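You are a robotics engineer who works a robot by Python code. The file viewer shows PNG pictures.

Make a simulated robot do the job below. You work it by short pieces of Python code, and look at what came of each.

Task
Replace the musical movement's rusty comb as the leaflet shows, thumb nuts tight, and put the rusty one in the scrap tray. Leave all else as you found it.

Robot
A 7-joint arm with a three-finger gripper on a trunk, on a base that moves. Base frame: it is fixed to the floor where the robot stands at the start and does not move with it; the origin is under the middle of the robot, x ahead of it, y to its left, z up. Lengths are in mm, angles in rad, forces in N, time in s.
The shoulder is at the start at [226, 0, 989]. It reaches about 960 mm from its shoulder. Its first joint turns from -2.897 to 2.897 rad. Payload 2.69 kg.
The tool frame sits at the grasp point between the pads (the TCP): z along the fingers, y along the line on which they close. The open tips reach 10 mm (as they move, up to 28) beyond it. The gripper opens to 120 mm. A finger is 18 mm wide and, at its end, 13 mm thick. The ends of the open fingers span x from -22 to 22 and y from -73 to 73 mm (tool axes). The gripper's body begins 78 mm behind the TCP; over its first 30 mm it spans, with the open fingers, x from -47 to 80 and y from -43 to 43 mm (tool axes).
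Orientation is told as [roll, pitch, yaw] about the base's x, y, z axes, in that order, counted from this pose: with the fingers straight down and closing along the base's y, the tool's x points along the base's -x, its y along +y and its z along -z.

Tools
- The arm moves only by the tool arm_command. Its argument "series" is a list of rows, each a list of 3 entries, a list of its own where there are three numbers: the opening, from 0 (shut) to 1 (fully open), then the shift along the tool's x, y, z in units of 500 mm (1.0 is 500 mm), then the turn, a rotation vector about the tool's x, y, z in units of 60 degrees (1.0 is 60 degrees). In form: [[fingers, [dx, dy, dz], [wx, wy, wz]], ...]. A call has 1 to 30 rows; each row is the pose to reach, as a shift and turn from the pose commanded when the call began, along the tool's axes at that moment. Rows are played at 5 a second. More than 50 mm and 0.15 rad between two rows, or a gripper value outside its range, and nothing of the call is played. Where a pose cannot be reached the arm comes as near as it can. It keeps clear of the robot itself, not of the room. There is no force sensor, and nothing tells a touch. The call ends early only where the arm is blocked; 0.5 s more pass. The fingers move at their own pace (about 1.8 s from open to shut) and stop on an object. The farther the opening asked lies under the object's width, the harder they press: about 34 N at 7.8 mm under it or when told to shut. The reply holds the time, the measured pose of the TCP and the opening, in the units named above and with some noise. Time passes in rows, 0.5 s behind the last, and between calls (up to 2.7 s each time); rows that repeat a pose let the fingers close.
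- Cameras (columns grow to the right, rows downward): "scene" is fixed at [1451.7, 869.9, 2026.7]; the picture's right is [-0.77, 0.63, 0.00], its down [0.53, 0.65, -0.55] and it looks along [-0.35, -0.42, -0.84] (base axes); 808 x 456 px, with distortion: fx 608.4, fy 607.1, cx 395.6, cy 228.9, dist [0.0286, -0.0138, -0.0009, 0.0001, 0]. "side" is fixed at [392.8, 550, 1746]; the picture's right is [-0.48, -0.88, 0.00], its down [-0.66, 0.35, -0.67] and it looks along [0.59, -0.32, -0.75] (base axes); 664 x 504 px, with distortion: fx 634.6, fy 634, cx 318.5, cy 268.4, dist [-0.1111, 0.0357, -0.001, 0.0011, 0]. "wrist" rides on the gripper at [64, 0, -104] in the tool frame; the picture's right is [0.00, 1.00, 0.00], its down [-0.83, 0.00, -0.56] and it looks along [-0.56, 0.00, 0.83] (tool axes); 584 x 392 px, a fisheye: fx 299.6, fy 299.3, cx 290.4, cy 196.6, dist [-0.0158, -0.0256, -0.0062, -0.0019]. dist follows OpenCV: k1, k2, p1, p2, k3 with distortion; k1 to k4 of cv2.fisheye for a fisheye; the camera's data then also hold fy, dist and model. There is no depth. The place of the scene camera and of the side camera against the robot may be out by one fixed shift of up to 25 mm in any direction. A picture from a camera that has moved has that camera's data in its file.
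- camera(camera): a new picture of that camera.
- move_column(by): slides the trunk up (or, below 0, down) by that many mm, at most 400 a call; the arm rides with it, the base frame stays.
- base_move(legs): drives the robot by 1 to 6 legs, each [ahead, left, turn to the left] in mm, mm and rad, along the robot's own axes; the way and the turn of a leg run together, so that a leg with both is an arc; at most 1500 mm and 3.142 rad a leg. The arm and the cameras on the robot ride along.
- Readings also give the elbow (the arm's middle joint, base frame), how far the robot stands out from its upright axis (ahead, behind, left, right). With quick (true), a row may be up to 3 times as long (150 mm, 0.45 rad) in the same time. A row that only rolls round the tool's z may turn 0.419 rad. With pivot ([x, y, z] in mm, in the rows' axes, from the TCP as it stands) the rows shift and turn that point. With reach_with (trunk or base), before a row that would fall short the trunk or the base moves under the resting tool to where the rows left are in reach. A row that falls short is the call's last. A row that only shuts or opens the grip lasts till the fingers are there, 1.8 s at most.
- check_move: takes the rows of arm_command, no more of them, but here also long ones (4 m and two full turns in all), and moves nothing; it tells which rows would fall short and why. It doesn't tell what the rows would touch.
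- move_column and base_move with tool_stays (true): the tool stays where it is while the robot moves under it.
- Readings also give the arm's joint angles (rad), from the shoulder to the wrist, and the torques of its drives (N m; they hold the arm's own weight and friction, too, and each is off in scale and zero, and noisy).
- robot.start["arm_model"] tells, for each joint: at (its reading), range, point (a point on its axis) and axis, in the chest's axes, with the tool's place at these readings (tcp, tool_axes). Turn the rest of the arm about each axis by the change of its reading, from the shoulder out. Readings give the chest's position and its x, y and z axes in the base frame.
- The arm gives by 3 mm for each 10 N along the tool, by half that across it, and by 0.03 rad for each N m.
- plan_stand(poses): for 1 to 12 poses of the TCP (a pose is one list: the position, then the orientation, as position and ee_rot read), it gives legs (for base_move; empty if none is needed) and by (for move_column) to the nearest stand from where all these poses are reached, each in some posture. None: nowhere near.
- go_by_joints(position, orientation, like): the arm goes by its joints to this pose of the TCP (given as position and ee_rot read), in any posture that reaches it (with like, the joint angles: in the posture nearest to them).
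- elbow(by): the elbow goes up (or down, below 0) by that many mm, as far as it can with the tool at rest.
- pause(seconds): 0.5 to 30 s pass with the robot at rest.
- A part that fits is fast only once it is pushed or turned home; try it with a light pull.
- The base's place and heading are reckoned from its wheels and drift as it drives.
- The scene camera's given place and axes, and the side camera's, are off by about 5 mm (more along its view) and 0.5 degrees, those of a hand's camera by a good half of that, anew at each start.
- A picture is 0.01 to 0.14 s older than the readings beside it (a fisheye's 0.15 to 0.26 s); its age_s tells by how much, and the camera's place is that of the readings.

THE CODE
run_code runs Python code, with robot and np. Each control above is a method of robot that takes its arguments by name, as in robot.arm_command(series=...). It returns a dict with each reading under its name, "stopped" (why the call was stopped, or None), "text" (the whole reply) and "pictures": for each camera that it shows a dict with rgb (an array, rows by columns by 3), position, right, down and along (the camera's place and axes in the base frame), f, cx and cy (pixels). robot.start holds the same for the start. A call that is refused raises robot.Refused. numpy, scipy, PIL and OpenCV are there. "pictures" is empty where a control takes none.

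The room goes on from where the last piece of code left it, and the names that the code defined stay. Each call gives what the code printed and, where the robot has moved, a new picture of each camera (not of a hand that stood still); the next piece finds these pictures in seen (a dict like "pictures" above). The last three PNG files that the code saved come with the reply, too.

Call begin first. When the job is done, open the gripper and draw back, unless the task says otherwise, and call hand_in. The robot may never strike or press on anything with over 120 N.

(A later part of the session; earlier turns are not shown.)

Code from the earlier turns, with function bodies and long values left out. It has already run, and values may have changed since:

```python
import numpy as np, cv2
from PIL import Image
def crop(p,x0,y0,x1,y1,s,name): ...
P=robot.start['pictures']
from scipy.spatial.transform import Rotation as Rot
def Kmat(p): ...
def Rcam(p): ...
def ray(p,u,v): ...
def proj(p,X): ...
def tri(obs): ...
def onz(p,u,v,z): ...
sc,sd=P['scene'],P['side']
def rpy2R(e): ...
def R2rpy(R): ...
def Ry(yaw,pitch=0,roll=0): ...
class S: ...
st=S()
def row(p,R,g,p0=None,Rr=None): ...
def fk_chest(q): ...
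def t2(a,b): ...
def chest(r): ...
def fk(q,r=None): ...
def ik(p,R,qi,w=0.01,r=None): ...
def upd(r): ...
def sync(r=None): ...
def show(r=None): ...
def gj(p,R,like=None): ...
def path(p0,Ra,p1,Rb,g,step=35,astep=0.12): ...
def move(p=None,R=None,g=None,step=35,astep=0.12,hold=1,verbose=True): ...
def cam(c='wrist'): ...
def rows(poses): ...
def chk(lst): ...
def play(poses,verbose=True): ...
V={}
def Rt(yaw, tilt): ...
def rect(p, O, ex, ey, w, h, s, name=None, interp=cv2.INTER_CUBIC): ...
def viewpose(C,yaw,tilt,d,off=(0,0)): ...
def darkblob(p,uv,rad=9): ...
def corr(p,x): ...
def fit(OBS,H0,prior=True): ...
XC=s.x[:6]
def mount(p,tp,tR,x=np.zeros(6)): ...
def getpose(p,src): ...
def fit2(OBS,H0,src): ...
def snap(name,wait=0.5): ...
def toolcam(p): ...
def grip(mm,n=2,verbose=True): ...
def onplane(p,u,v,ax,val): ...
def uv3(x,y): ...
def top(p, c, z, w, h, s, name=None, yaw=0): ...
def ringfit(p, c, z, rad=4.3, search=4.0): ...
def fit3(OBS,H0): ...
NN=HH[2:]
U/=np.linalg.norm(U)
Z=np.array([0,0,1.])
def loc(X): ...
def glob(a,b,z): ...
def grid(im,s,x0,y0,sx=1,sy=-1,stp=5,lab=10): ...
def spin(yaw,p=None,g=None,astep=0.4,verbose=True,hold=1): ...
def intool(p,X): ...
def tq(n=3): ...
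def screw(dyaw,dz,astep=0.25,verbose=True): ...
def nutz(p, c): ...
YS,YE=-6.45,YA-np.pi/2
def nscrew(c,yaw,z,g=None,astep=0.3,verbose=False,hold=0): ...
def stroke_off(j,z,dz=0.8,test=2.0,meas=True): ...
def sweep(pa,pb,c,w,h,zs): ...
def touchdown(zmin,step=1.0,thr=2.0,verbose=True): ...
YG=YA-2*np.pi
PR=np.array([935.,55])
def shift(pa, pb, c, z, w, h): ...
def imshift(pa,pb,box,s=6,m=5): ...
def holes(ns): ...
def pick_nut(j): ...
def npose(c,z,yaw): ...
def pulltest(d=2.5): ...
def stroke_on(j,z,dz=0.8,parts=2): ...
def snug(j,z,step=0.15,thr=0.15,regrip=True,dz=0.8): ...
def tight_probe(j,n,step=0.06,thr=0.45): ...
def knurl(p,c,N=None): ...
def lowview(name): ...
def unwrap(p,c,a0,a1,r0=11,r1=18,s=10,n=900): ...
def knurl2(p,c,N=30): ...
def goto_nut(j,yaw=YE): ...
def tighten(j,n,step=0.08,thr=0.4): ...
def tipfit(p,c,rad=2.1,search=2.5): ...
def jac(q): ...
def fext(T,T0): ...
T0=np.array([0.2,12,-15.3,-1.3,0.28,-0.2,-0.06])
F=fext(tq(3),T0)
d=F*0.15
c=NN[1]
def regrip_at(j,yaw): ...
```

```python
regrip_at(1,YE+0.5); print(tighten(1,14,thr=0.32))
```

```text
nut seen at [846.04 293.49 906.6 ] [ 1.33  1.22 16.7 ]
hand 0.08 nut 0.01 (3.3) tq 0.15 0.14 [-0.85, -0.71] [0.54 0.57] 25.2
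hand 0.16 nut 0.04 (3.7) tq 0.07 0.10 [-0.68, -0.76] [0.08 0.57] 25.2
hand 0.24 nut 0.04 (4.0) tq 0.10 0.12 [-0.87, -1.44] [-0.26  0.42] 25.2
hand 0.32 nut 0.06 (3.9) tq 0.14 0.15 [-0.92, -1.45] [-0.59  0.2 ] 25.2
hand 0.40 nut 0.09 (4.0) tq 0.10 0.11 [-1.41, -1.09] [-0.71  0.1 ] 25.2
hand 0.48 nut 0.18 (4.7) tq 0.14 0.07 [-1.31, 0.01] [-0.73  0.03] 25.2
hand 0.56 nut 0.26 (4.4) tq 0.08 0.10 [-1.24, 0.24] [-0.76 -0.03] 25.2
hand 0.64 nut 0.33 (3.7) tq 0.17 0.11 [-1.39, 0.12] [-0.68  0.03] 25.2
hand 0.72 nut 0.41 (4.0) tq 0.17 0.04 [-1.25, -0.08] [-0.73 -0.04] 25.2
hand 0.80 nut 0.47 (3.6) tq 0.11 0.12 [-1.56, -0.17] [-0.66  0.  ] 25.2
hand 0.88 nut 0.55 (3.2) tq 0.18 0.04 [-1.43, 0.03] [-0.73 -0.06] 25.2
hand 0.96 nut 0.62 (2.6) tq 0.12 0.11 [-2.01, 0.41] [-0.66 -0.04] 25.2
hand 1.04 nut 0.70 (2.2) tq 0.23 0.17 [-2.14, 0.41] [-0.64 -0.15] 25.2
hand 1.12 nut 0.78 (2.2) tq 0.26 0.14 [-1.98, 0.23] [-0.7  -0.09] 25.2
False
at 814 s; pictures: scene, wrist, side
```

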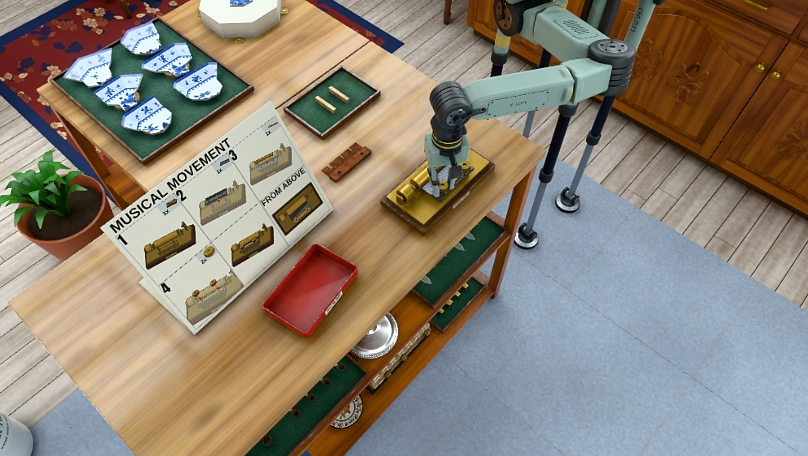

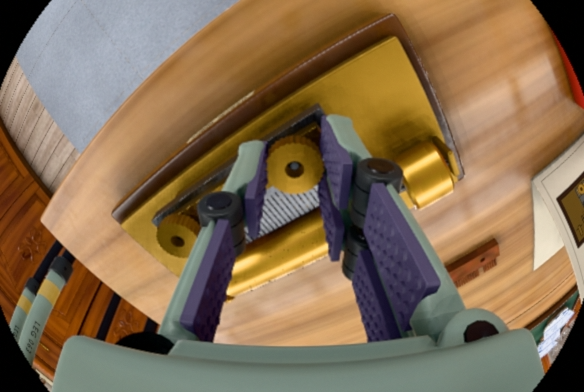

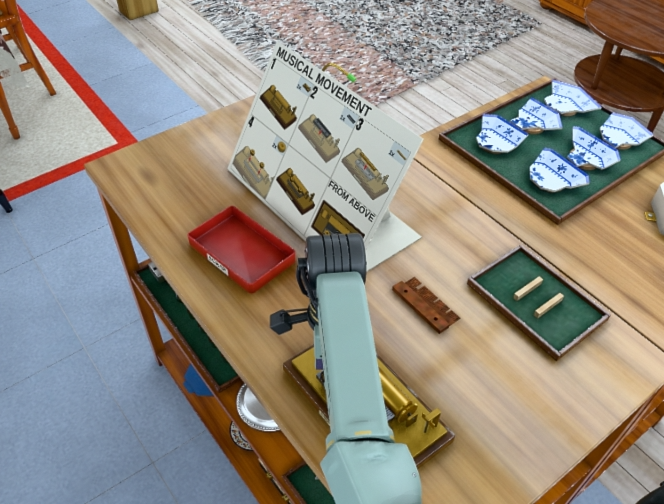

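```python
def lowview(name,off=(0,0,0)):
    off=np.array(off,float)
    grip(42,1,False); spin(YE,verbose=False); move(st.p*[1,1,0]+[0,0,985],step=20,verbose=False); grip(120,1,False)
    move([795,330,985],Ry(YE),verbose=False); move([795,345,950],Rt(YE,0.85),verbose=False); move(np.array([798,325,925])+off,verbose=False); p=snap(name)
    more=[cam()['rgb'].astype(np.float32) for i in range(3)]; p['rgb']=np.mean(more+[p['rgb']],0).round().astype(np.uint8)
    move([795,345,960],verbose=False); move([790,320,1000],Ry(YE),verbose=False); st.yaw=YE
    return p
lowview('f12',(1.8,1.5,-1))
ims=[grid(rect(V[n],glob(-70,0,915),U,-Z,140,45,10),10,-70,915) for n in ['f10','f12']]
Image.fromarray(np.vstack(ims)).save('a.png')
def prof(p,a,zc,w=3,b=0):
    im=rect(p,glob(a-w,b,912),U,-Z,2*w,45,20).astype(float).mean(1); z=912-(np.arange(len(im))+.5)/20; return z,im
def centroid_hole(p,a):
    im=rect(p,glob(a-8,0,910),U,-Z,16,8,20).astype(float).mean(2); w=np.clip(np.median(im[50:110])*0.75-im,0,None)
    w[:40]=0;w[125:]=0; yy,xx=np.mgrid[:160,:320]; return a-8+(w*xx).sum()/w.sum()/20, 910-(w*yy).sum()/w.sum()/20
def edge(p,a,z0,z1,w=6):
    z,im=prof(p,a,0,w); g=im.mean(1); d=np.abs(np.gradient(g)); m=(z>z0)&(z<z1); dd=d*m; dd=np.clip(dd-0.4*dd.max(),0,None); return (dd*z).sum()/dd.sum()
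for n in ['f10','f11','f12']:
    for a in (-40,40):
        h=centroid_hole(V[n],a+(0 if n=='f10' else 1.7)); e=edge(V[n],a*0.45,887,891.5); e2=edge(V[n],a,865,871)
        print(n,a,np.round(h,2),'bar edge %.2f comb bottom %.2f'%(e,e2),'hole-bar %.2f hole-bed %.2f'%(h[1]-e,h[1]-e2))
```

```text
f10 -40 [-39.68 906.55] bar edge 889.06 comb bottom 868.11 hole-bar 17.49 hole-bed 38.44
f10 40 [ 40.14 906.23] bar edge 888.74 comb bottom 867.56 hole-bar 17.50 hole-bed 38.67
f11 -40 [-38.   905.28] bar edge 887.92 comb bottom 867.42 hole-bar 17.36 hole-bed 37.87
code73:16: RuntimeWarning: invalid value encountered in scalar divide
  w[:40]=0;w[125:]=0; yy,xx=np.mgrid[:160,:320]; return a-8+(w*xx).sum()/w.sum()/20, 910-(w*yy).sum()/w.sum()/20
f11 40 [nan nan] bar edge 887.63 comb bottom 867.16 hole-bar nan hole-bed nan
f12 -40 [-38.99 905.43] bar edge 887.81 comb bottom 867.10 hole-bar 17.62 hole-bed 38.33
f12 40 [ 42.78 905.5 ] bar edge 887.79 comb bottom 867.22 hole-bar 17.71 hole-bed 38.28
at 825 s; pictures: scene, wrist, side, a.png
```

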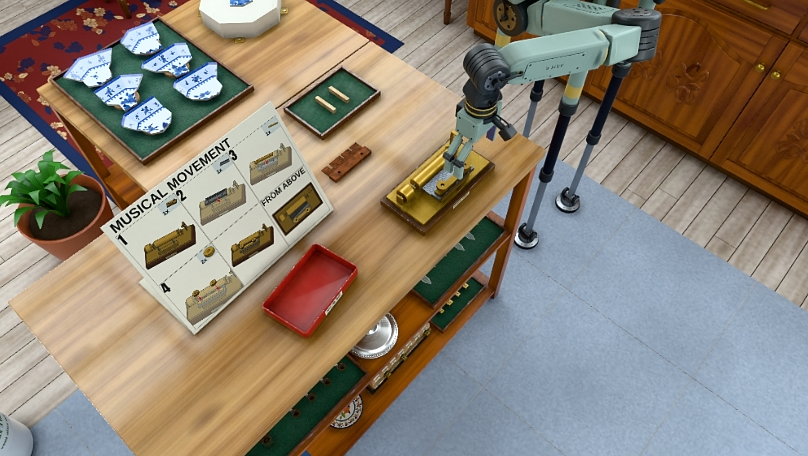

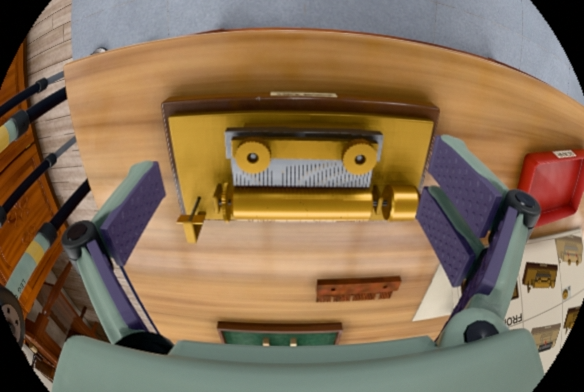

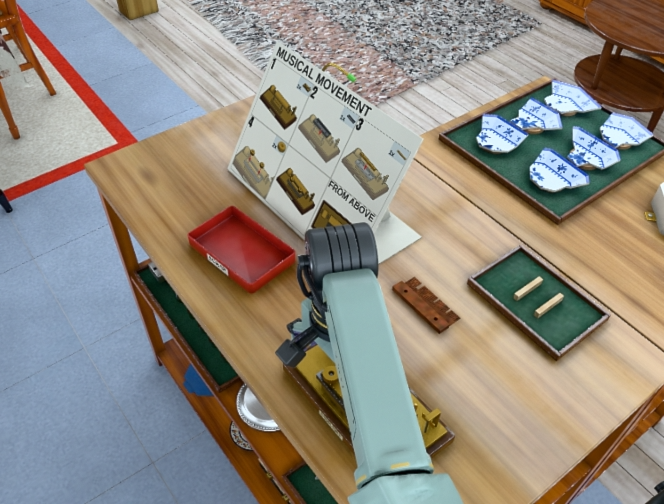

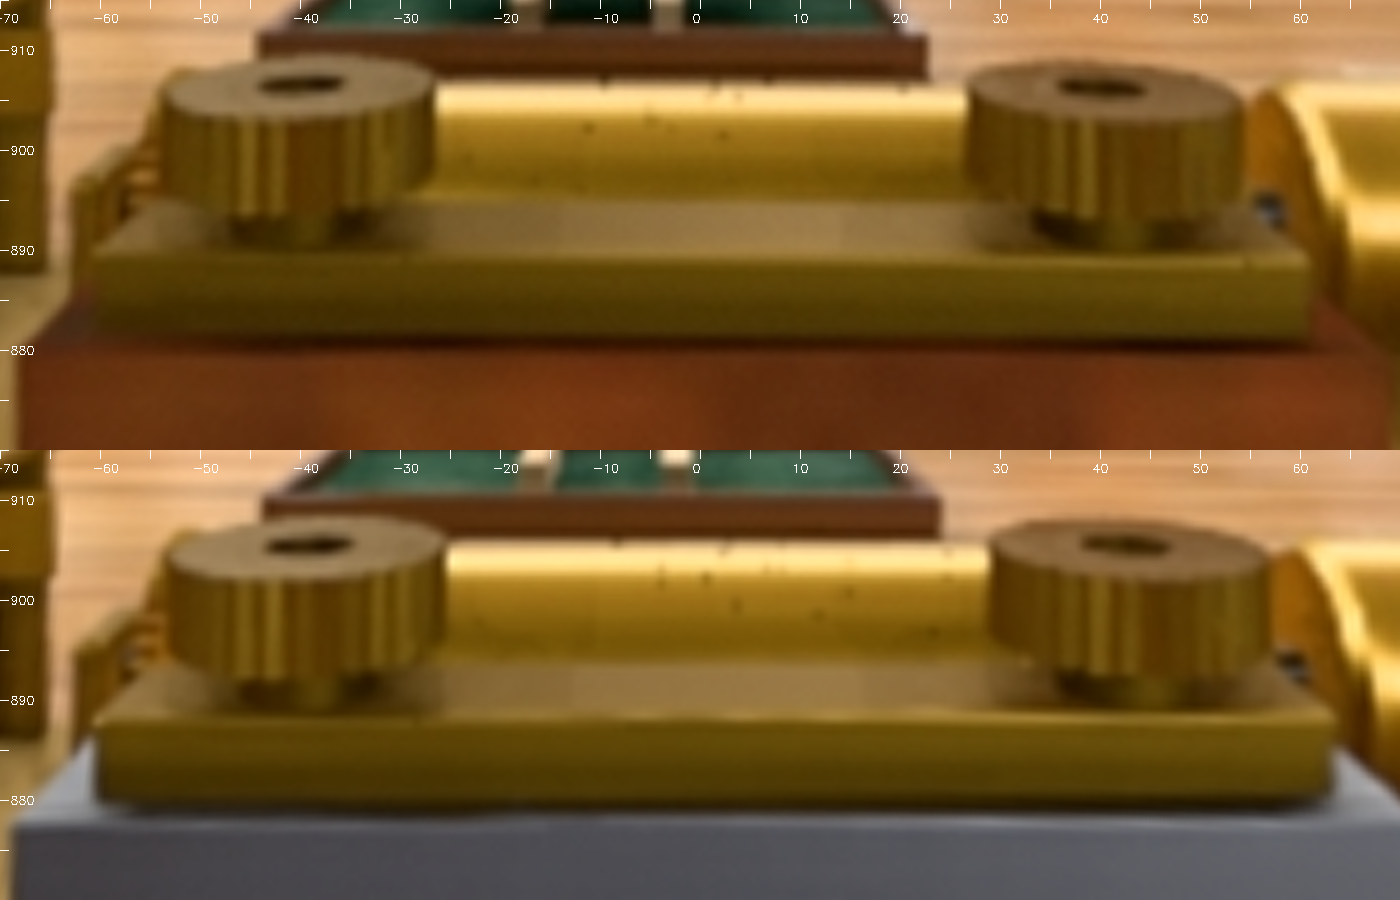

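```python
print(ringfit(seen['wrist'] if False else snap('chk'),NN[0],906.7)[0])
goto_nut(0,YE+0.3); print(tighten(0,3,thr=0.3))
grip(42,1); nscrew(NN[0],YE,923.5); move(st.p*[1,1,0]+[0,0,985],step=20)
for u,v in [(470,30),(600,102),(808,215),(808,455),(500,300),(400,455)]: print((u,v),onz(sc,u,v,25))
l1=V['l1']
for uv in [(329,2),(458,80),(405,134),(285,88)]: print(onz(corr(l1,XC),*uv,848))
for uv in [(315,244),(358,268),(308,337),(262,309)]: print(onz(sc,*uv,873))
```

```text
[766.39 283.76 906.7 ]
nut seen at [766.64 283.14 907.  ] [ 3.11  0.92 16.5 ]
hand 0.08 nut 0.01 (4.0) tq 0.03 0.11 [-0.53, -0.1] [2.26 0.47] 26.0
hand 0.16 nut 0.00 (4.6) tq 0.10 0.09 [-0.73, -0.67] [1.26 0.52] 25.5
hand 0.24 nut 0.01 (4.5) tq 0.09 0.13 [-1.19, -1.91] [0.34 0.48] 25.0
False
t 838.5 pos [766.2, 275.8, 922.9] rot [0.006, -0.001, -1.351] gap 41.8 err [-0.91 -4.27 -0.6 ] rerr [ 0. -6.  9.] q [-1.567, 1.899, 1.421, 2.009, 1.213, 1.559, -2.255] stop None
t 840.1 pos [765.8, 277.1, 986.7] rot [0.005, -0.002, -1.414] gap 41.8 err [-1.31 -3.01  1.7 ] rerr [-1. -5.  6.] q [-1.567, 1.95, 1.304, 1.934, 1.122, 1.662, -2.166] stop None
(470, 30) [-418.27 -824.91   25.  ]
(600, 102) [-531.97  -87.62   25.  ]
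(808, 215) [-679.62  840.19   25.  ]
(808, 455) [ 160.93 1332.7    25.  ]
(500, 300) [523.27 338.86  25.  ]
(400, 455) [1151.84  526.19   25.  ]
[1099.96  317.16  848.  ]
[1279.32  370.76  848.  ]
[1318.16  261.84  848.  ]
[1142.46  205.89  848.  ]
[1137.17  203.31  873.  ]
[1100.5   312.96  873.  ]
[1276.6   376.42  873.  ]
[1314.7   264.11  873.  ]
at 840 s; pictures: scene, wrist, side
```

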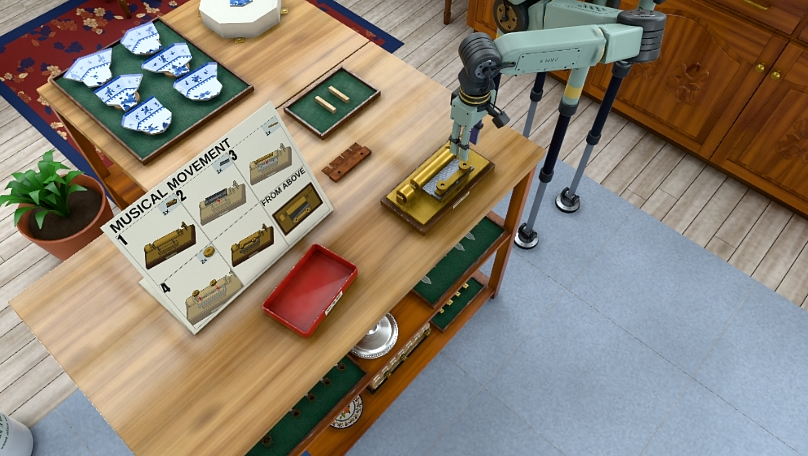

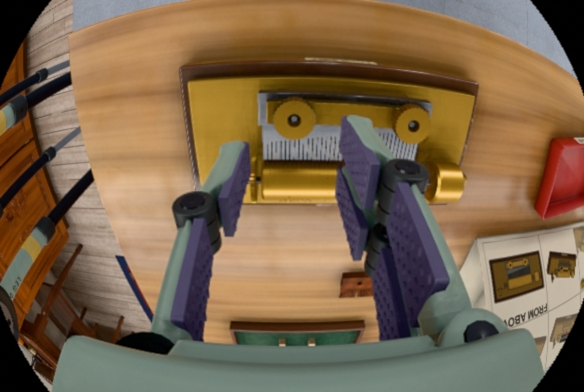

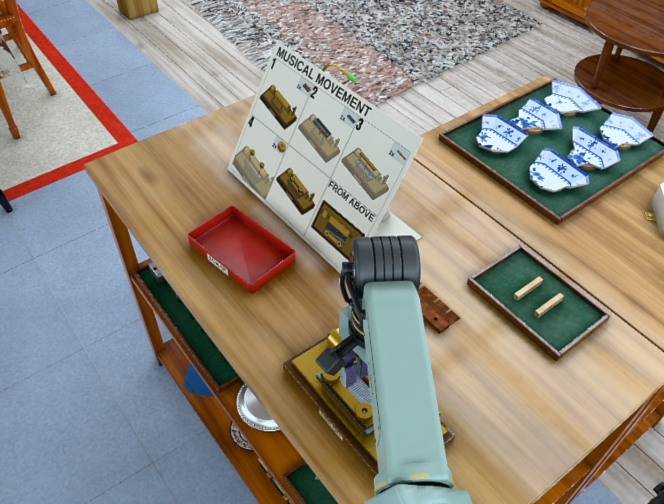

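```python
move([800,200,990]); spin(YG); grip(34,1,False); move([PR[0],PR[1]+3,985]); move([PR[0],PR[1]+3,885],step=20); p=snap('z1')
def combholes(p,c,z):
    out=[]
    for s_ in (1,-1):
        uv=proj(p,np.r_[c[:2],z]+s_*40*U)[0]; cc,a=darkblob(p,uv,10); out.append(onz(p,*cc,z)); print(out[-1],a)
    return np.array(out)
HR=combholes(p,PR+[0,3],831.5); CR=HR.mean(0); d=HR[0]-HR[1]; print(CR,np.arctan2(d[1],d[0]),np.linalg.norm(d))
```

```text
t 841.3 pos [798.9, 196.5, 990.9] rot [0.003, 0.001, -1.413] gap 41.8 err [-1.1 -3.5  0.9] rerr [ 1. -3.  7.] q [-1.36, 1.951, 1.292, 1.925, 1.119, 1.679, -2.374] stop None
t 844.6 pos [800.2, 196.7, 990.0] rot [-0.006, -0.002, 0.15] gap 41.8 err [ 0.2 -3.3  0. ] rerr [-6. -3. -1.] q [-1.323, 1.836, 1.227, 1.929, 1.192, 1.78, 2.299] stop None
t 847.0 pos [935.6, 55.8, 985.6] rot [-0.004, 0.001, 0.161] gap 34.1 err [ 0.6 -2.2  0.6] rerr [-4.  0. 10.] q [-0.77, 1.897, 1.415, 1.499, 1.25, 1.738, 2.199] stop None
t 848.4 pos [936.0, 55.8, 886.3] rot [-0.004, -0.003, 0.161] gap 34.1 err [ 1.  -2.2  1.3] rerr [-3. -4. 10.] q [-0.794, 1.772, 1.527, 1.609, 1.368, 1.6, 2.157] stop None
[974.23  63.31 831.5 ] 73.75
[895.71  52.   831.5 ] 123.9375
[934.97  57.66 831.5 ] 0.1431792196522111 79.32677136017617
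at 849 s; pictures: scene, wrist, side
```

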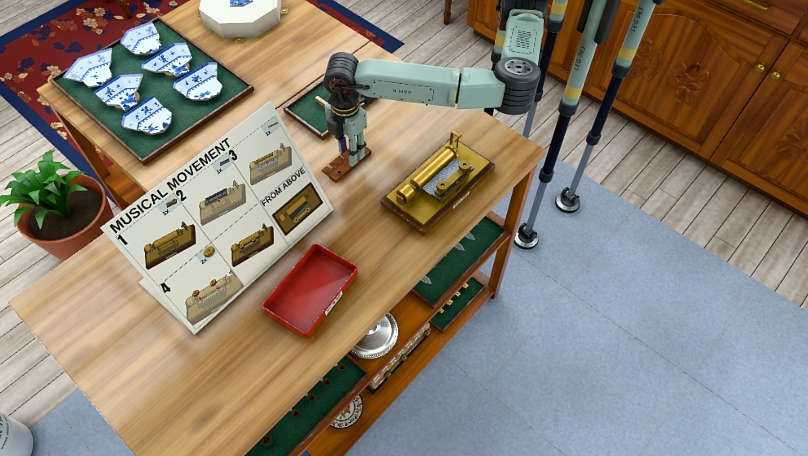

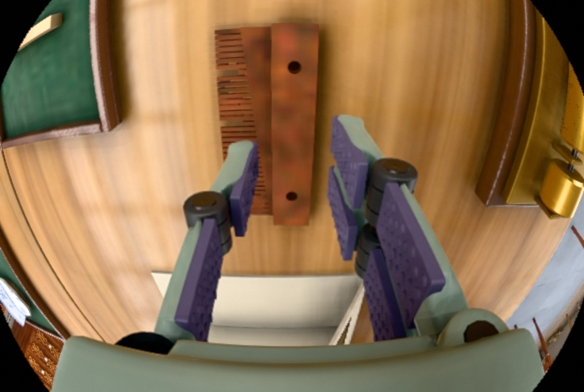

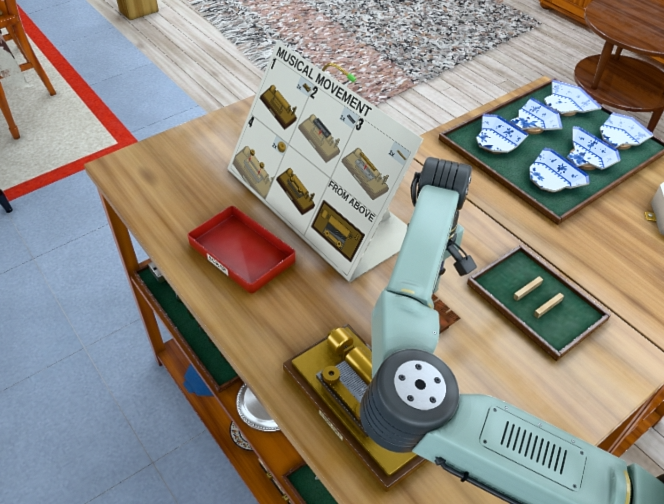

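```python
HR=combholes(V['z1'],CR,830.3); CR=HR.mean(0)
move(np.r_[CR[:2],862],Ry(YG-0.006),step=8); move(np.r_[CR[:2],855.7],step=3); ok=touchdown(851.1,step=1.5,thr=4); print(ok)
if ok: move(st.p+[0,0,2.5])
grip(10,2); move(st.p+[0,0,6],step=2); move(st.p+[0,0,24],step=6); snap('z2')
print(imshift(V['r7'],V['z2'],(283,222,304,243)),imshift(V['r7'],V['z2'],(272,32,320,60)))
move(np.r_[CR[:2],1000],step=15); move([700,120,1000],Ry(YG),step=20); print(st.last['text'])
```

```text
[975.01  63.45 830.3 ] 73.75
[895.89  52.05 830.3 ] 123.9375
t 850.1 pos [936.4, 53.7, 863.0] rot [-0.003, -0.004, 0.152] gap 34.1 err [ 0.95 -4.05  1.  ] rerr [-2. -4.  7.] q [-0.794, 1.744, 1.557, 1.621, 1.398, 1.571, 2.161] stop None
t 851.0 pos [935.2, 53.9, 855.8] rot [-0.003, -0.004, 0.152] gap 34.1 err [-0.25 -3.85  0.1 ] rerr [-2. -4.  7.] q [-0.794, 1.735, 1.566, 1.625, 1.407, 1.562, 2.159] stop None
cmd 854.2 read 854.5  F 0.0 [ 0.25 -3.75] [0.41, 12.83, -15.19, 0.33, 0.37, -0.14, -0.09] 34.1
cmd 852.7 read 853.2  F -0.7 [ 0.35 -3.15] [-0.39, 12.67, -15.81, 0.14, 0.35, -0.26, -0.05] 34.1
cmd 851.2 read 850.3  F -0.5 [-0.15 -2.55] [0.07, 13.2, -15.45, -0.06, 0.3, -0.19, -0.04] 34.1
False
t 853.6 pos [935.2, 55.2, 850.3] rot [-0.003, -0.004, 0.152] gap 24.1 err [-0.25 -2.55 -0.9 ] rerr [-2. -4.  7.] q [-0.794, 1.73, 1.571, 1.627, 1.414, 1.557, 2.159] stop None
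t 854.9 pos [937.6, 55.2, 858.0] rot [-0.003, -0.004, 0.152] gap 24.1 err [ 2.15 -2.55  0.8 ] rerr [-2. -4.  7.] q [-0.794, 1.737, 1.564, 1.623, 1.405, 1.566, 2.161] stop None
t 856.1 pos [937.2, 55.3, 881.3] rot [-0.003, -0.002, 0.152] gap 24.1 err [ 1.75 -2.45  0.1 ] rerr [-3. -2.  7.] q [-0.792, 1.766, 1.532, 1.609, 1.374, 1.597, 2.168] stop None
(array([-0.17,  0.  ]), 1.0) (array([ 0.  , -1.83]), 0.99)
t 858.6 pos [935.9, 56.9, 998.7] rot [-0.002, -0.004, 0.152] gap 24.1 err [ 0.45 -0.85 -1.3 ] rerr [-1. -4.  7.] q [-0.763, 1.913, 1.396, 1.475, 1.243, 1.763, 2.217] stop None
t 861.9 pos [700.1, 116.7, 999.0] rot [-0.002, -0.004, 0.161] gap 24.1 err [ 0.1 -3.3 -1. ] rerr [-1. -4. 10.] q [-1.379, 1.862, 1.049, 2.257, 1.009, 1.754, 1.97] stop None
time_s: 861.9
position: [700.1, 116.7, 999.0]
ee_rot: [-0.002, -0.004, 0.161]
finger_gap: 24.1
joint angles: [-1.379, 1.862, 1.049, 2.257, 1.009, 1.754, 1.97]
joint torques: [-0.37, 9.07, -13.76, -4.24, 0.23, -0.26, -0.03]
elbow: [488.8, 397.0, 1150.0]
joints allow a turn about the tool's z of: [1.047, -0.524]
trunk travel left (down, up): [-605.0, 8.0]
robot x, y, heading: [169.2, 70.4, -0.002]
stands out: [582.0, 306.0, 399.0, 306.0]
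chest position: [292.2, 69.1, 1028.0]
chest axes: [[1.0, 0.0006, -0.0001], [-0.0006, 1.0, 0.0], [0.0001, 0.0, 1.0]]
at 862 s; pictures: scene, wrist, side
```

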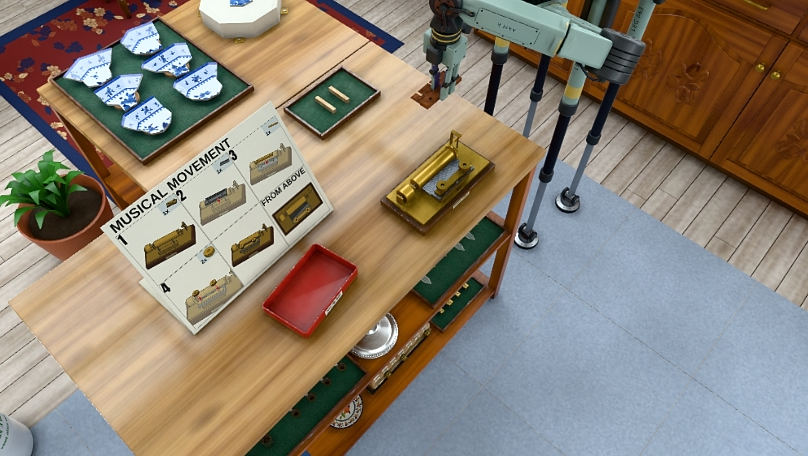

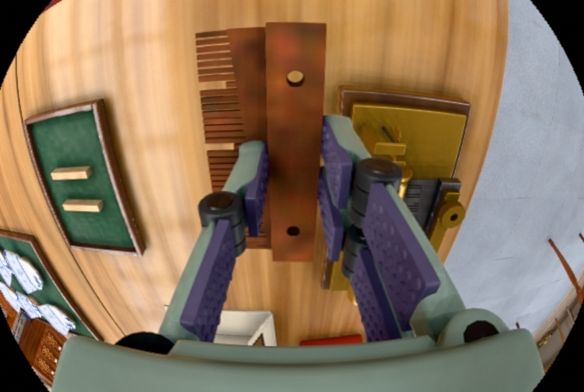

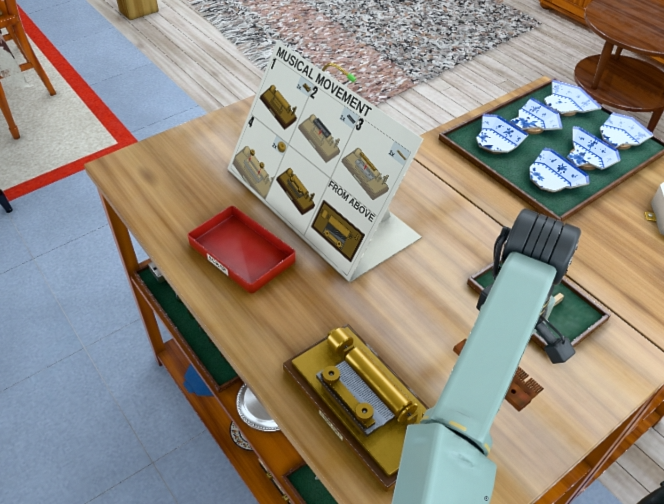

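```python
for uv in [(526,238),(567,202)]: print(onz(sc,*uv,45)-[169,70,0])
r=robot.base_move(legs=[[0,720,0]]); print(r['text']); upd(r)
```

```text
[ 98.46 148.06  45.  ]
[-151.64  132.43   45.  ]
time_s: 867.8
position: [695.0, 820.6, 999.9]
ee_rot: [-0.004, 0.0, 0.154]
finger_gap: 24.1
joint angles: [-1.377, 1.862, 1.049, 2.255, 1.009, 1.756, 1.974]
joint torques: [0.16, 8.96, -13.3, -4.91, 0.15, -0.21, -0.07]
elbow: [486.7, 1101.8, 1148.7]
trunk travel left (down, up): [-606.0, 7.0]
robot x, y, heading: [162.2, 774.5, -0.003]
stands out: [583.0, 306.0, 399.0, 306.0]
chest position: [288.8, 772.1, 1028.8]
chest axes: [[1.0, -0.0012, -0.0002], [0.0012, 1.0, -0.0007], [0.0002, 0.0007, 1.0]]
at 868 s; pictures: scene, wrist, side
```

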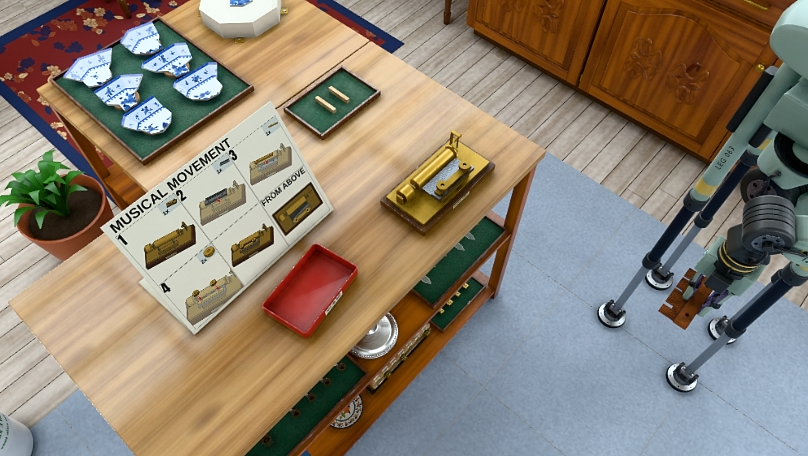

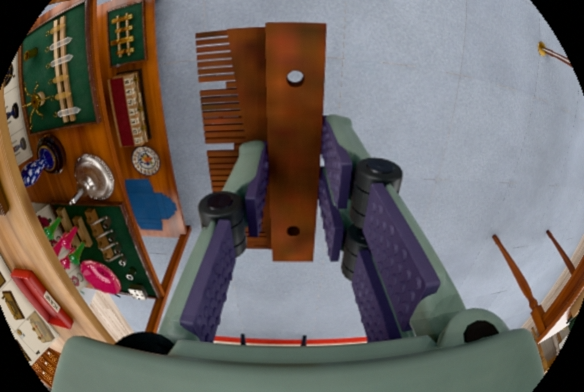

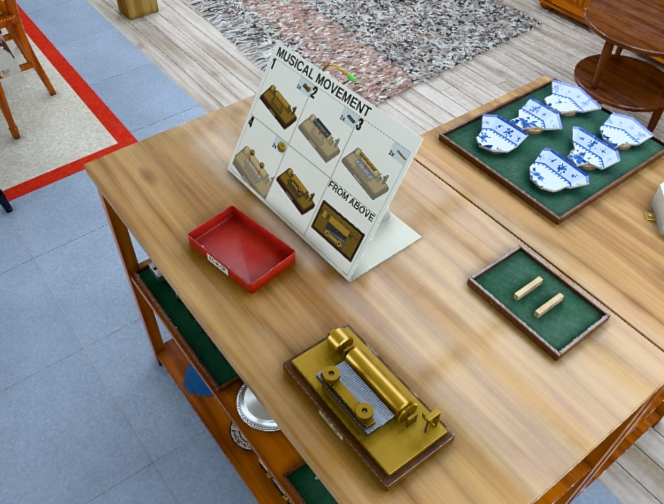

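```python
r=robot.base_move(legs=[[560,0,0],[0,0,-0.5]]); print(r['text']); sync(r)
TC=np.array([1209.,289]); YT=0.29-2*np.pi
st.yaw=R2rpy(st.R)[2]-2*np.pi
chk([(np.r_[TC+[0,100],1000],Ry(YT)),(np.r_[TC,1000],Ry(YT)),(np.r_[TC,850],Ry(YT))])
```

```text
time_s: 872.5
position: [1198.8, 553.3, 1000.3]
ee_rot: [-0.004, -0.004, -0.352]
finger_gap: 24.1
joint angles: [-1.377, 1.862, 1.049, 2.255, 1.009, 1.756, 1.976]
joint torques: [0.25, 8.6, -12.89, -4.84, 0.17, -0.24, -0.03]
elbow: [1149.5, 902.5, 1148.8]
trunk travel left (down, up): [-606.0, 7.0]
robot x, y, heading: [710.4, 776.8, -0.507]
stands out: [583.0, 306.0, 399.0, 306.0]
chest position: [820.5, 714.0, 1028.8]
chest axes: [[0.8733, -0.4871, -0.0002], [0.4871, 0.8733, -0.0002], [0.0002, 0.0001, 1.0]]
every row is in reach
at 873 s; pictures: scene, wrist, side
```

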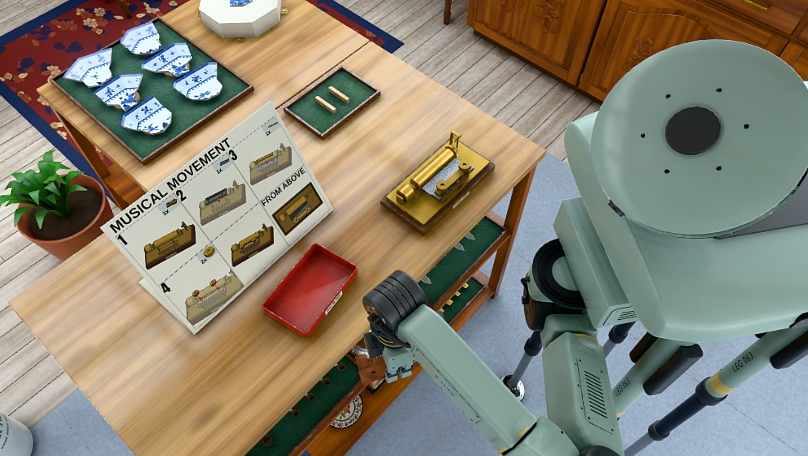

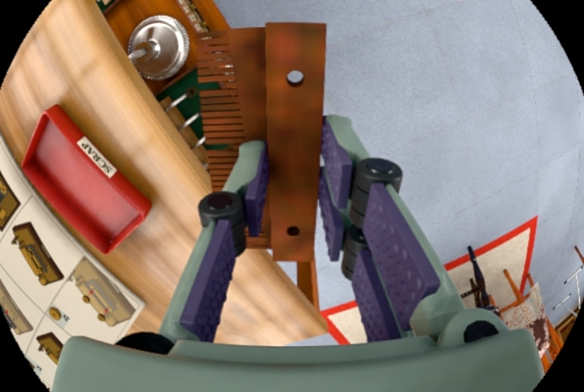

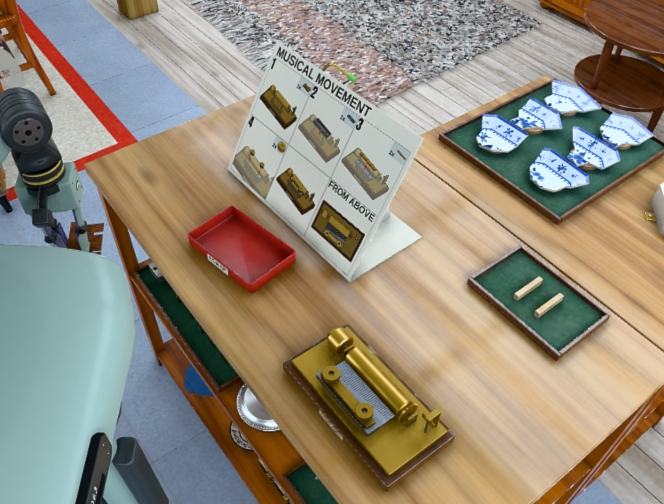

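```python
move(np.r_[TC+[0,100],1000],Ry(YT),step=20); st.yaw=YT; snap('y0'); move(np.r_[TC+[-4,15],950],step=15); p=snap('y1')
ims=[grid(top(V[n],TC,848,260,190,3.2,yaw=0.29),3.2,-130,95,stp=10,lab=20) for n in ['y0','y1']]
Image.fromarray(np.vstack(ims)).save('a.png')
```

```text
t 874.9 pos [1208.8, 389.5, 1000.2] rot [0.006, 0.001, 0.284] gap 24.1 err [-0.2  0.5  0.2] rerr [ 5.  3. -6.] q [-0.864, 1.965, 1.253, 1.97, 1.08, 1.691, 1.148] stop None
t 877.9 pos [1205.7, 304.5, 949.9] rot [0.0, -0.002, 0.291] gap 24.1 err [ 0.7  0.5 -0.1] rerr [ 1. -2.  1.] q [-0.614, 1.934, 1.428, 1.845, 1.185, 1.604, 1.08] stop None
at 878 s; pictures: scene, wrist, side, a.png
```

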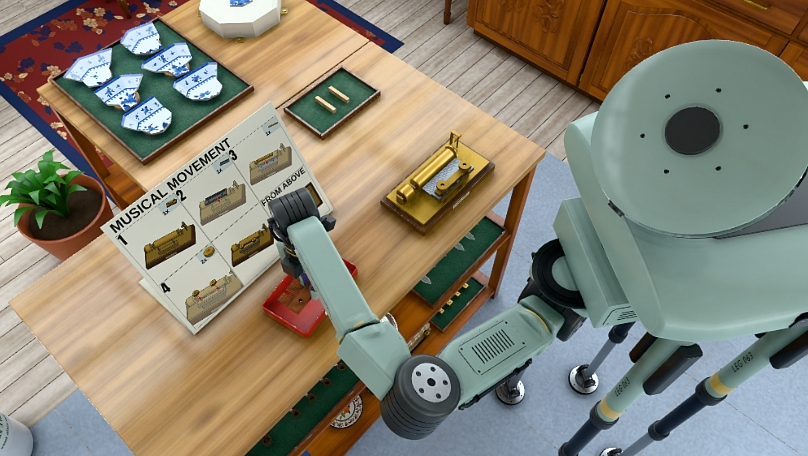

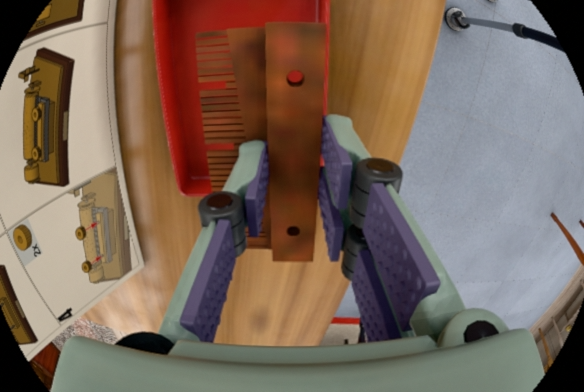

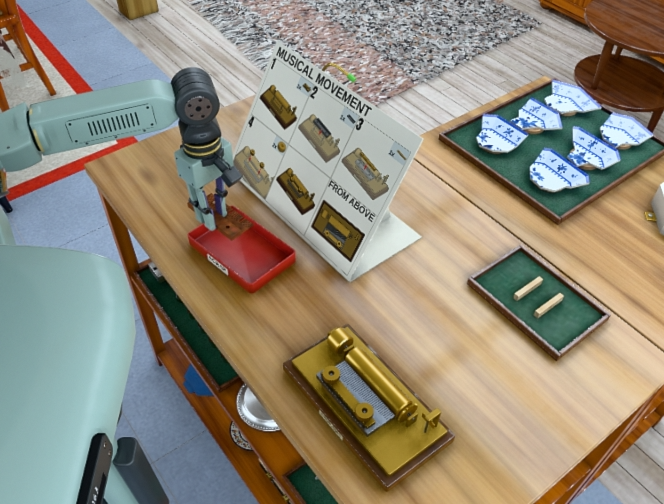

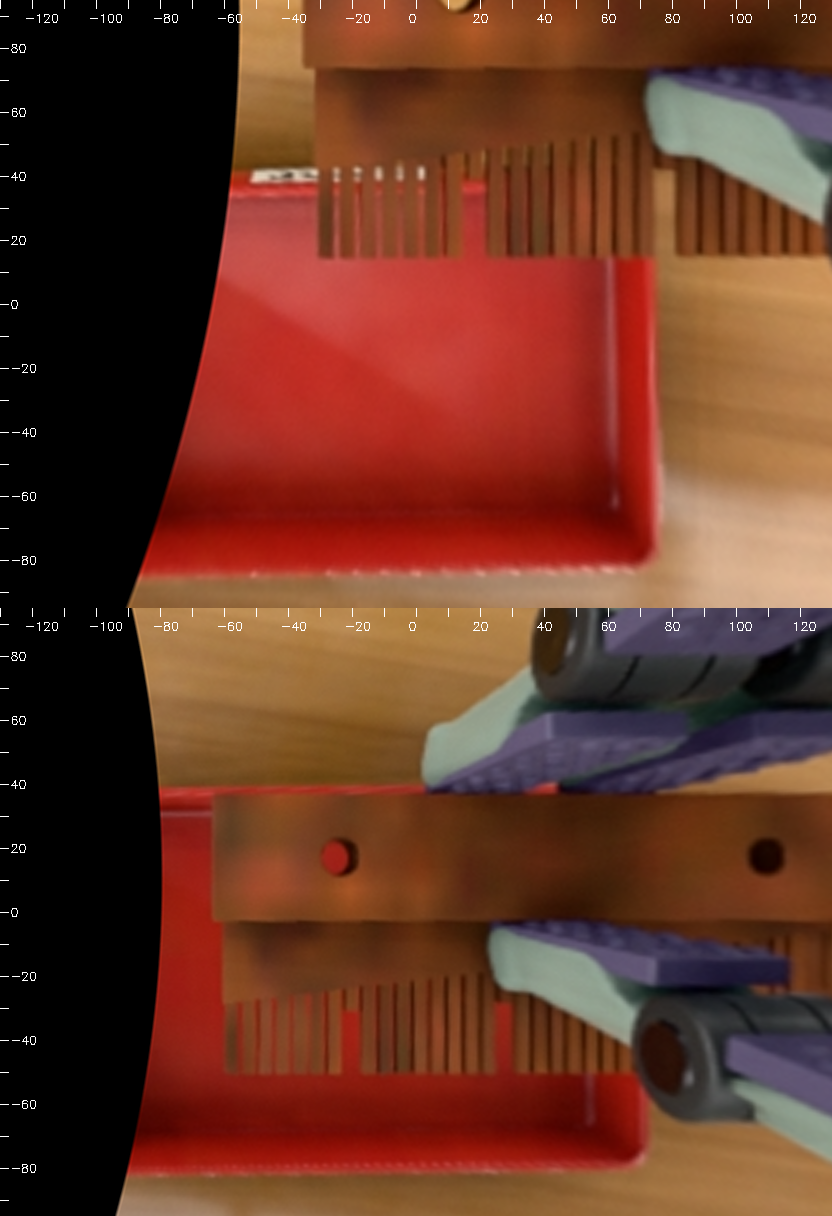

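```python
eu=np.array([np.cos(.29),np.sin(.29)]); ev=np.array([-eu[1],eu[0]])
TP=TC-21*eu-7*ev
move(np.r_[TP,950],Ry(YT+0.008)); move(np.r_[TP,895],step=12); p=snap('y2')
Image.fromarray(grid(top(p,TC,848,260,190,3.2,yaw=0.29),3.2,-130,95,stp=10,lab=20)).save('a.png')
move(np.r_[TP,884],step=6); ok=touchdown(866,step=3,thr=6); print(ok)
if not ok: ok=touchdown(849,step=1.2,thr=6); print(ok)
```

```text
t 879.3 pos [1192.0, 275.8, 948.7] rot [0.004, 0.003, 0.298] gap 24.1 err [ 1.12 -0.49 -1.3 ] rerr [ 3.  4. -0.] q [-0.527, 1.937, 1.452, 1.792, 1.185, 1.6, 1.04] stop None
t 880.7 pos [1191.7, 277.8, 893.3] rot [0.004, 0.001, 0.298] gap 24.1 err [ 0.82  1.51 -1.7 ] rerr [ 4.  2. -0.] q [-0.527, 1.873, 1.534, 1.85, 1.267, 1.524, 1.012] stop None
t 882.0 pos [1191.5, 277.8, 882.9] rot [0.004, 0.001, 0.298] gap 24.1 err [ 0.62  1.51 -1.1 ] rerr [ 4.  2. -0.] q [-0.525, 1.861, 1.552, 1.859, 1.285, 1.508, 1.005] stop None
cmd 881.0 read 880.0  F 0.0 [0.52 1.41] [0.5, 11.45, -16.51, -2.18, 0.3, -0.22, -0.01] 24.1
cmd 878.0 read 876.5  F -2.6 [0.22 1.11] [0.07, 12.51, -17.44, -1.79, 0.29, -0.26, -0.05] 24.1
cmd 875.0 read 874.4  F 1.6 [-0.28  0.91] [0.27, 11.47, -16.39, -1.96, 0.27, -0.26, 0.01] 24.1
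cmd 872.0 read 870.9  F -1.6 [2.02 1.81] [0.27, 12.42, -17.0, -1.37, 0.38, -0.29, -0.07] 24.1
cmd 869.0 read 867.8  F -1.2 [1.22 0.91] [0.15, 12.1, -16.89, -1.6, 0.24, -0.25, -0.1] 24.1
cmd 866.0 read 864.8  F -1.4 [0.02 0.31] [0.25, 12.08, -16.87, -2.17, 0.27, -0.24, 0.01] 24.1
False
cmd 864.8 read 864.6  F 0.0 [0.32 0.81] [-0.13, 11.54, -17.01, -1.46, 0.32, -0.21, -0.07] 24.1
cmd 863.6 read 862.3  F 0.4 [ 1.32 -0.09] [0.41, 12.02, -16.46, -1.24, 0.28, -0.24, -0.09] 24.1
cmd 862.4 read 860.6  F -0.2 [0.62 1.51] [0.48, 11.83, -16.82, -1.4, 0.26, -0.34, -0.08] 24.1
cmd 861.2 read 860.9  F -0.6 [0.82 0.41] [0.37, 12.18, -16.84, -1.56, 0.19, -0.21, -0.03] 24.1
cmd 860.0 read 858.3  F -0.5 [ 1.42 -0.19] [0.12, 11.78, -17.14, -1.39, 0.28, -0.29, -0.04] 24.1
cmd 858.8 read 858.6  F -0.7 [0.42 0.81] [0.63, 12.08, -16.88, -1.97, 0.23, -0.21, -0.04] 24.1
cmd 857.6 read 856.3  F -0.9 [-0.08  0.51] [0.76, 12.17, -16.98, -1.64, 0.26, -0.27, -0.04] 24.1
cmd 856.4 read 856.3  F 0.7 [0.22 0.01] [0.47, 12.4, -15.87, -1.55, 0.11, -0.14, -0.01] 24.1
cmd 855.2 read 856.1  F 3.6 [0.22 0.01] [0.45, 11.2, -15.14, -1.13, 0.29, -0.36, -0.03] 24.1
cmd 854.0 read 855.9  F 6.1 [0.12 0.01] [-0.75, 10.56, -14.2, -0.94, 0.27, -0.63, -0.12] 24.1
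True
at 890 s; pictures: scene, wrist, side, a.png
```

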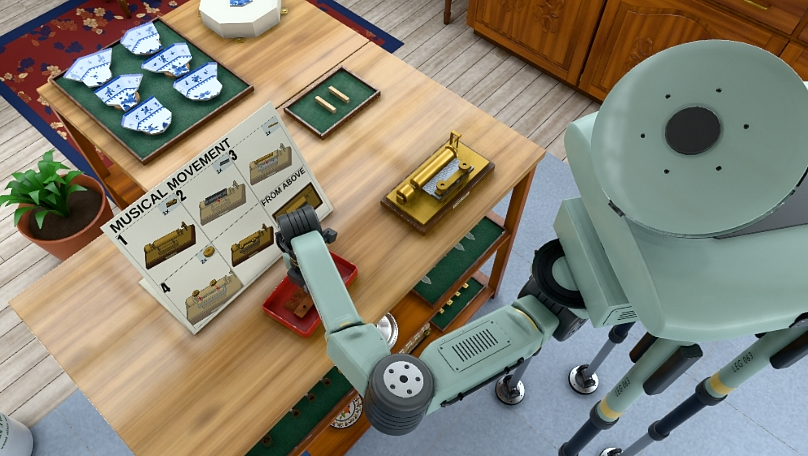

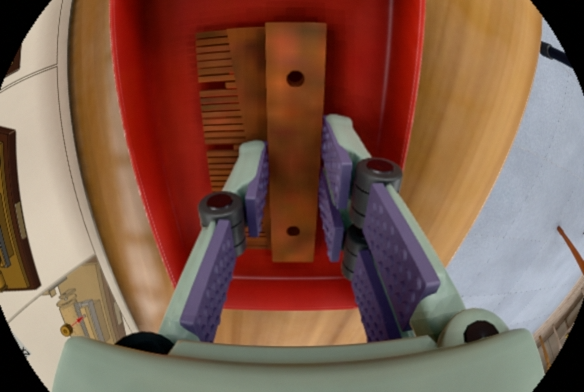

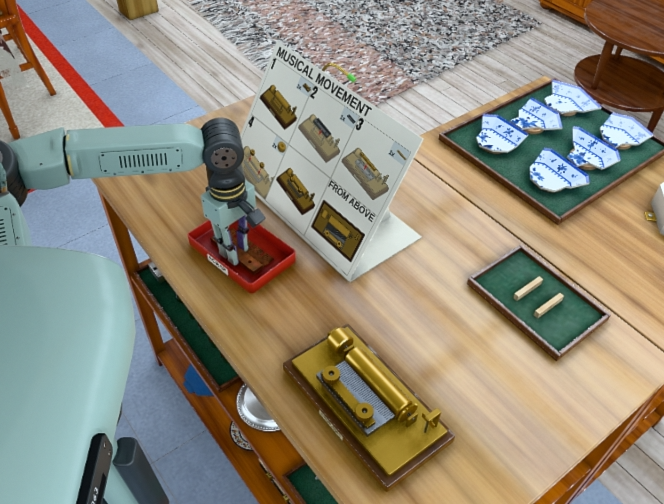

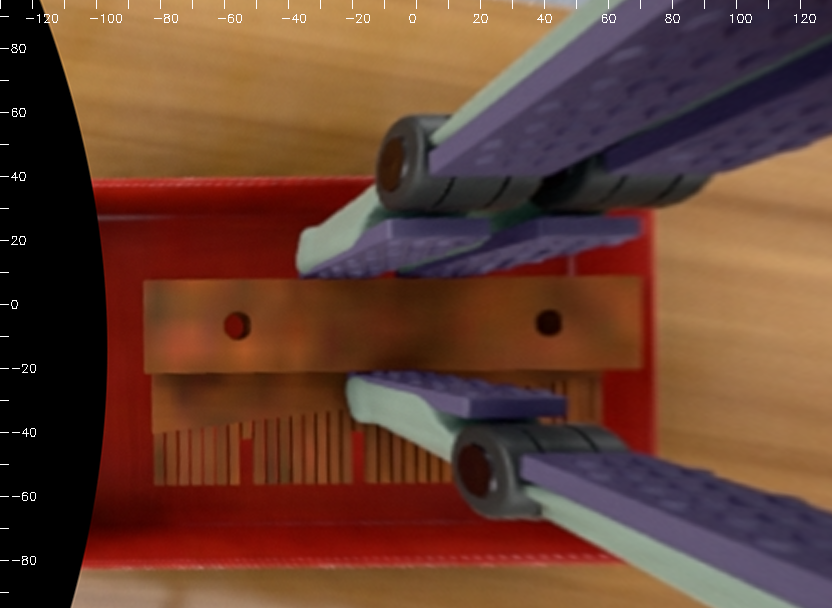

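```python
move(st.p+[0,0,1.5]); grip(33); move(st.p+[0,0,30],step=10); move(np.r_[TP,990],step=25); snap('y3'); move(np.r_[TP+[20,110],1030],step=25); grip(120,1)
move([1230,560,1030],step=25)
print(st.last['text'])
a=cam('side'); b=cam('scene')
Image.fromarray(np.hstack([cv2.resize(x['rgb'][180:504,160:640],None,fx=1.5,fy=1.5,interpolation=cv2.INTER_CUBIC) for x in (P['side'],a)])).save('a.png')
for nm,box in {'movement':(370,440,460,492),'red':(185,215,225,265),'leaflet':(290,170,390,270),'green':(466,262,505,300)}.items(): print(nm,imshift(P['side'],a,box))
crop(V['y3'],120,0,470,200,3,'b.png')
```

```text
t 890.4 pos [1191.1, 276.3, 856.0] rot [-0.002, -0.001, 0.299] gap 24.1 err [0.22 0.01 0.5 ] rerr [-2. -2.  1.] q [-0.52, 1.829, 1.597, 1.876, 1.333, 1.47, 0.993] stop None
t 891.2 pos [1190.9, 276.5, 855.1] rot [0.0, 0.001, 0.299] gap 32.7 err [ 0.02  0.21 -0.4 ] rerr [-0.  1.  1.] q [-0.518, 1.827, 1.599, 1.874, 1.333, 1.47, 0.993] stop None
t 892.4 pos [1191.3, 278.7, 885.5] rot [0.0, 0.001, 0.299] gap 32.7 err [0.42 2.41 0.  ] rerr [-0.  1.  1.] q [-0.525, 1.862, 1.548, 1.857, 1.285, 1.51, 1.007] stop None
t 893.9 pos [1192.0, 277.4, 991.1] rot [0.0, 0.001, 0.299] gap 32.7 err [1.12 1.11 1.1 ] rerr [-0.  1.  1.] q [-0.522, 1.981, 1.391, 1.742, 1.134, 1.663, 1.056] stop None
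t 895.9 pos [1211.9, 388.1, 1029.7] rot [-0.002, 0.001, 0.299] gap 32.7 err [ 1.02  1.81 -0.3 ] rerr [-2.  0.  1.] q [-0.852, 1.988, 1.206, 1.913, 1.049, 1.74, 1.148] stop None
t 897.2 pos [1211.8, 388.3, 1029.9] rot [0.0, 0.001, 0.299] gap 120.1 err [ 0.92  2.01 -0.1 ] rerr [-0.  1.  1.] q [-0.85, 1.99, 1.208, 1.913, 1.049, 1.742, 1.148] stop None
t 899.2 pos [1231.4, 561.3, 1030.6] rot [-0.002, 0.001, 0.299] gap 120.1 err [1.4 1.3 0.6] rerr [-2.  0.  1.] q [-1.36, 1.876, 1.037, 2.122, 1.014, 1.829, 1.414] stop None
time_s: 899.2
position: [1231.4, 561.3, 1030.6]
ee_rot: [-0.002, 0.001, 0.299]
finger_gap: 120.1
joint angles: [-1.36, 1.876, 1.037, 2.122, 1.014, 1.829, 1.414]
joint torques: [0.3, 9.33, -11.91, -4.09, 0.08, 0.04, -0.08]
elbow: [1154.6, 898.7, 1157.3]
joints allow a turn about the tool's z of: [1.571, -0.524]
trunk travel left (down, up): [-606.0, 7.0]
robot x, y, heading: [710.4, 776.8, -0.507]
stands out: [621.0, 306.0, 396.0, 306.0]
chest position: [820.4, 711.7, 1029.4]
chest axes: [[0.8731, -0.4876, 0.0], [0.4876, 0.8731, 0.0002], [-0.0001, -0.0002, 1.0]]
movement (array([0.17, 0.  ]), 0.99)
red (array([0., 0.]), 0.83)
leaflet (array([0., 0.]), 0.99)
green (array([0., 0.]), 0.99)
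at 899 s; pictures: scene, wrist, side, a.png, b.png
```

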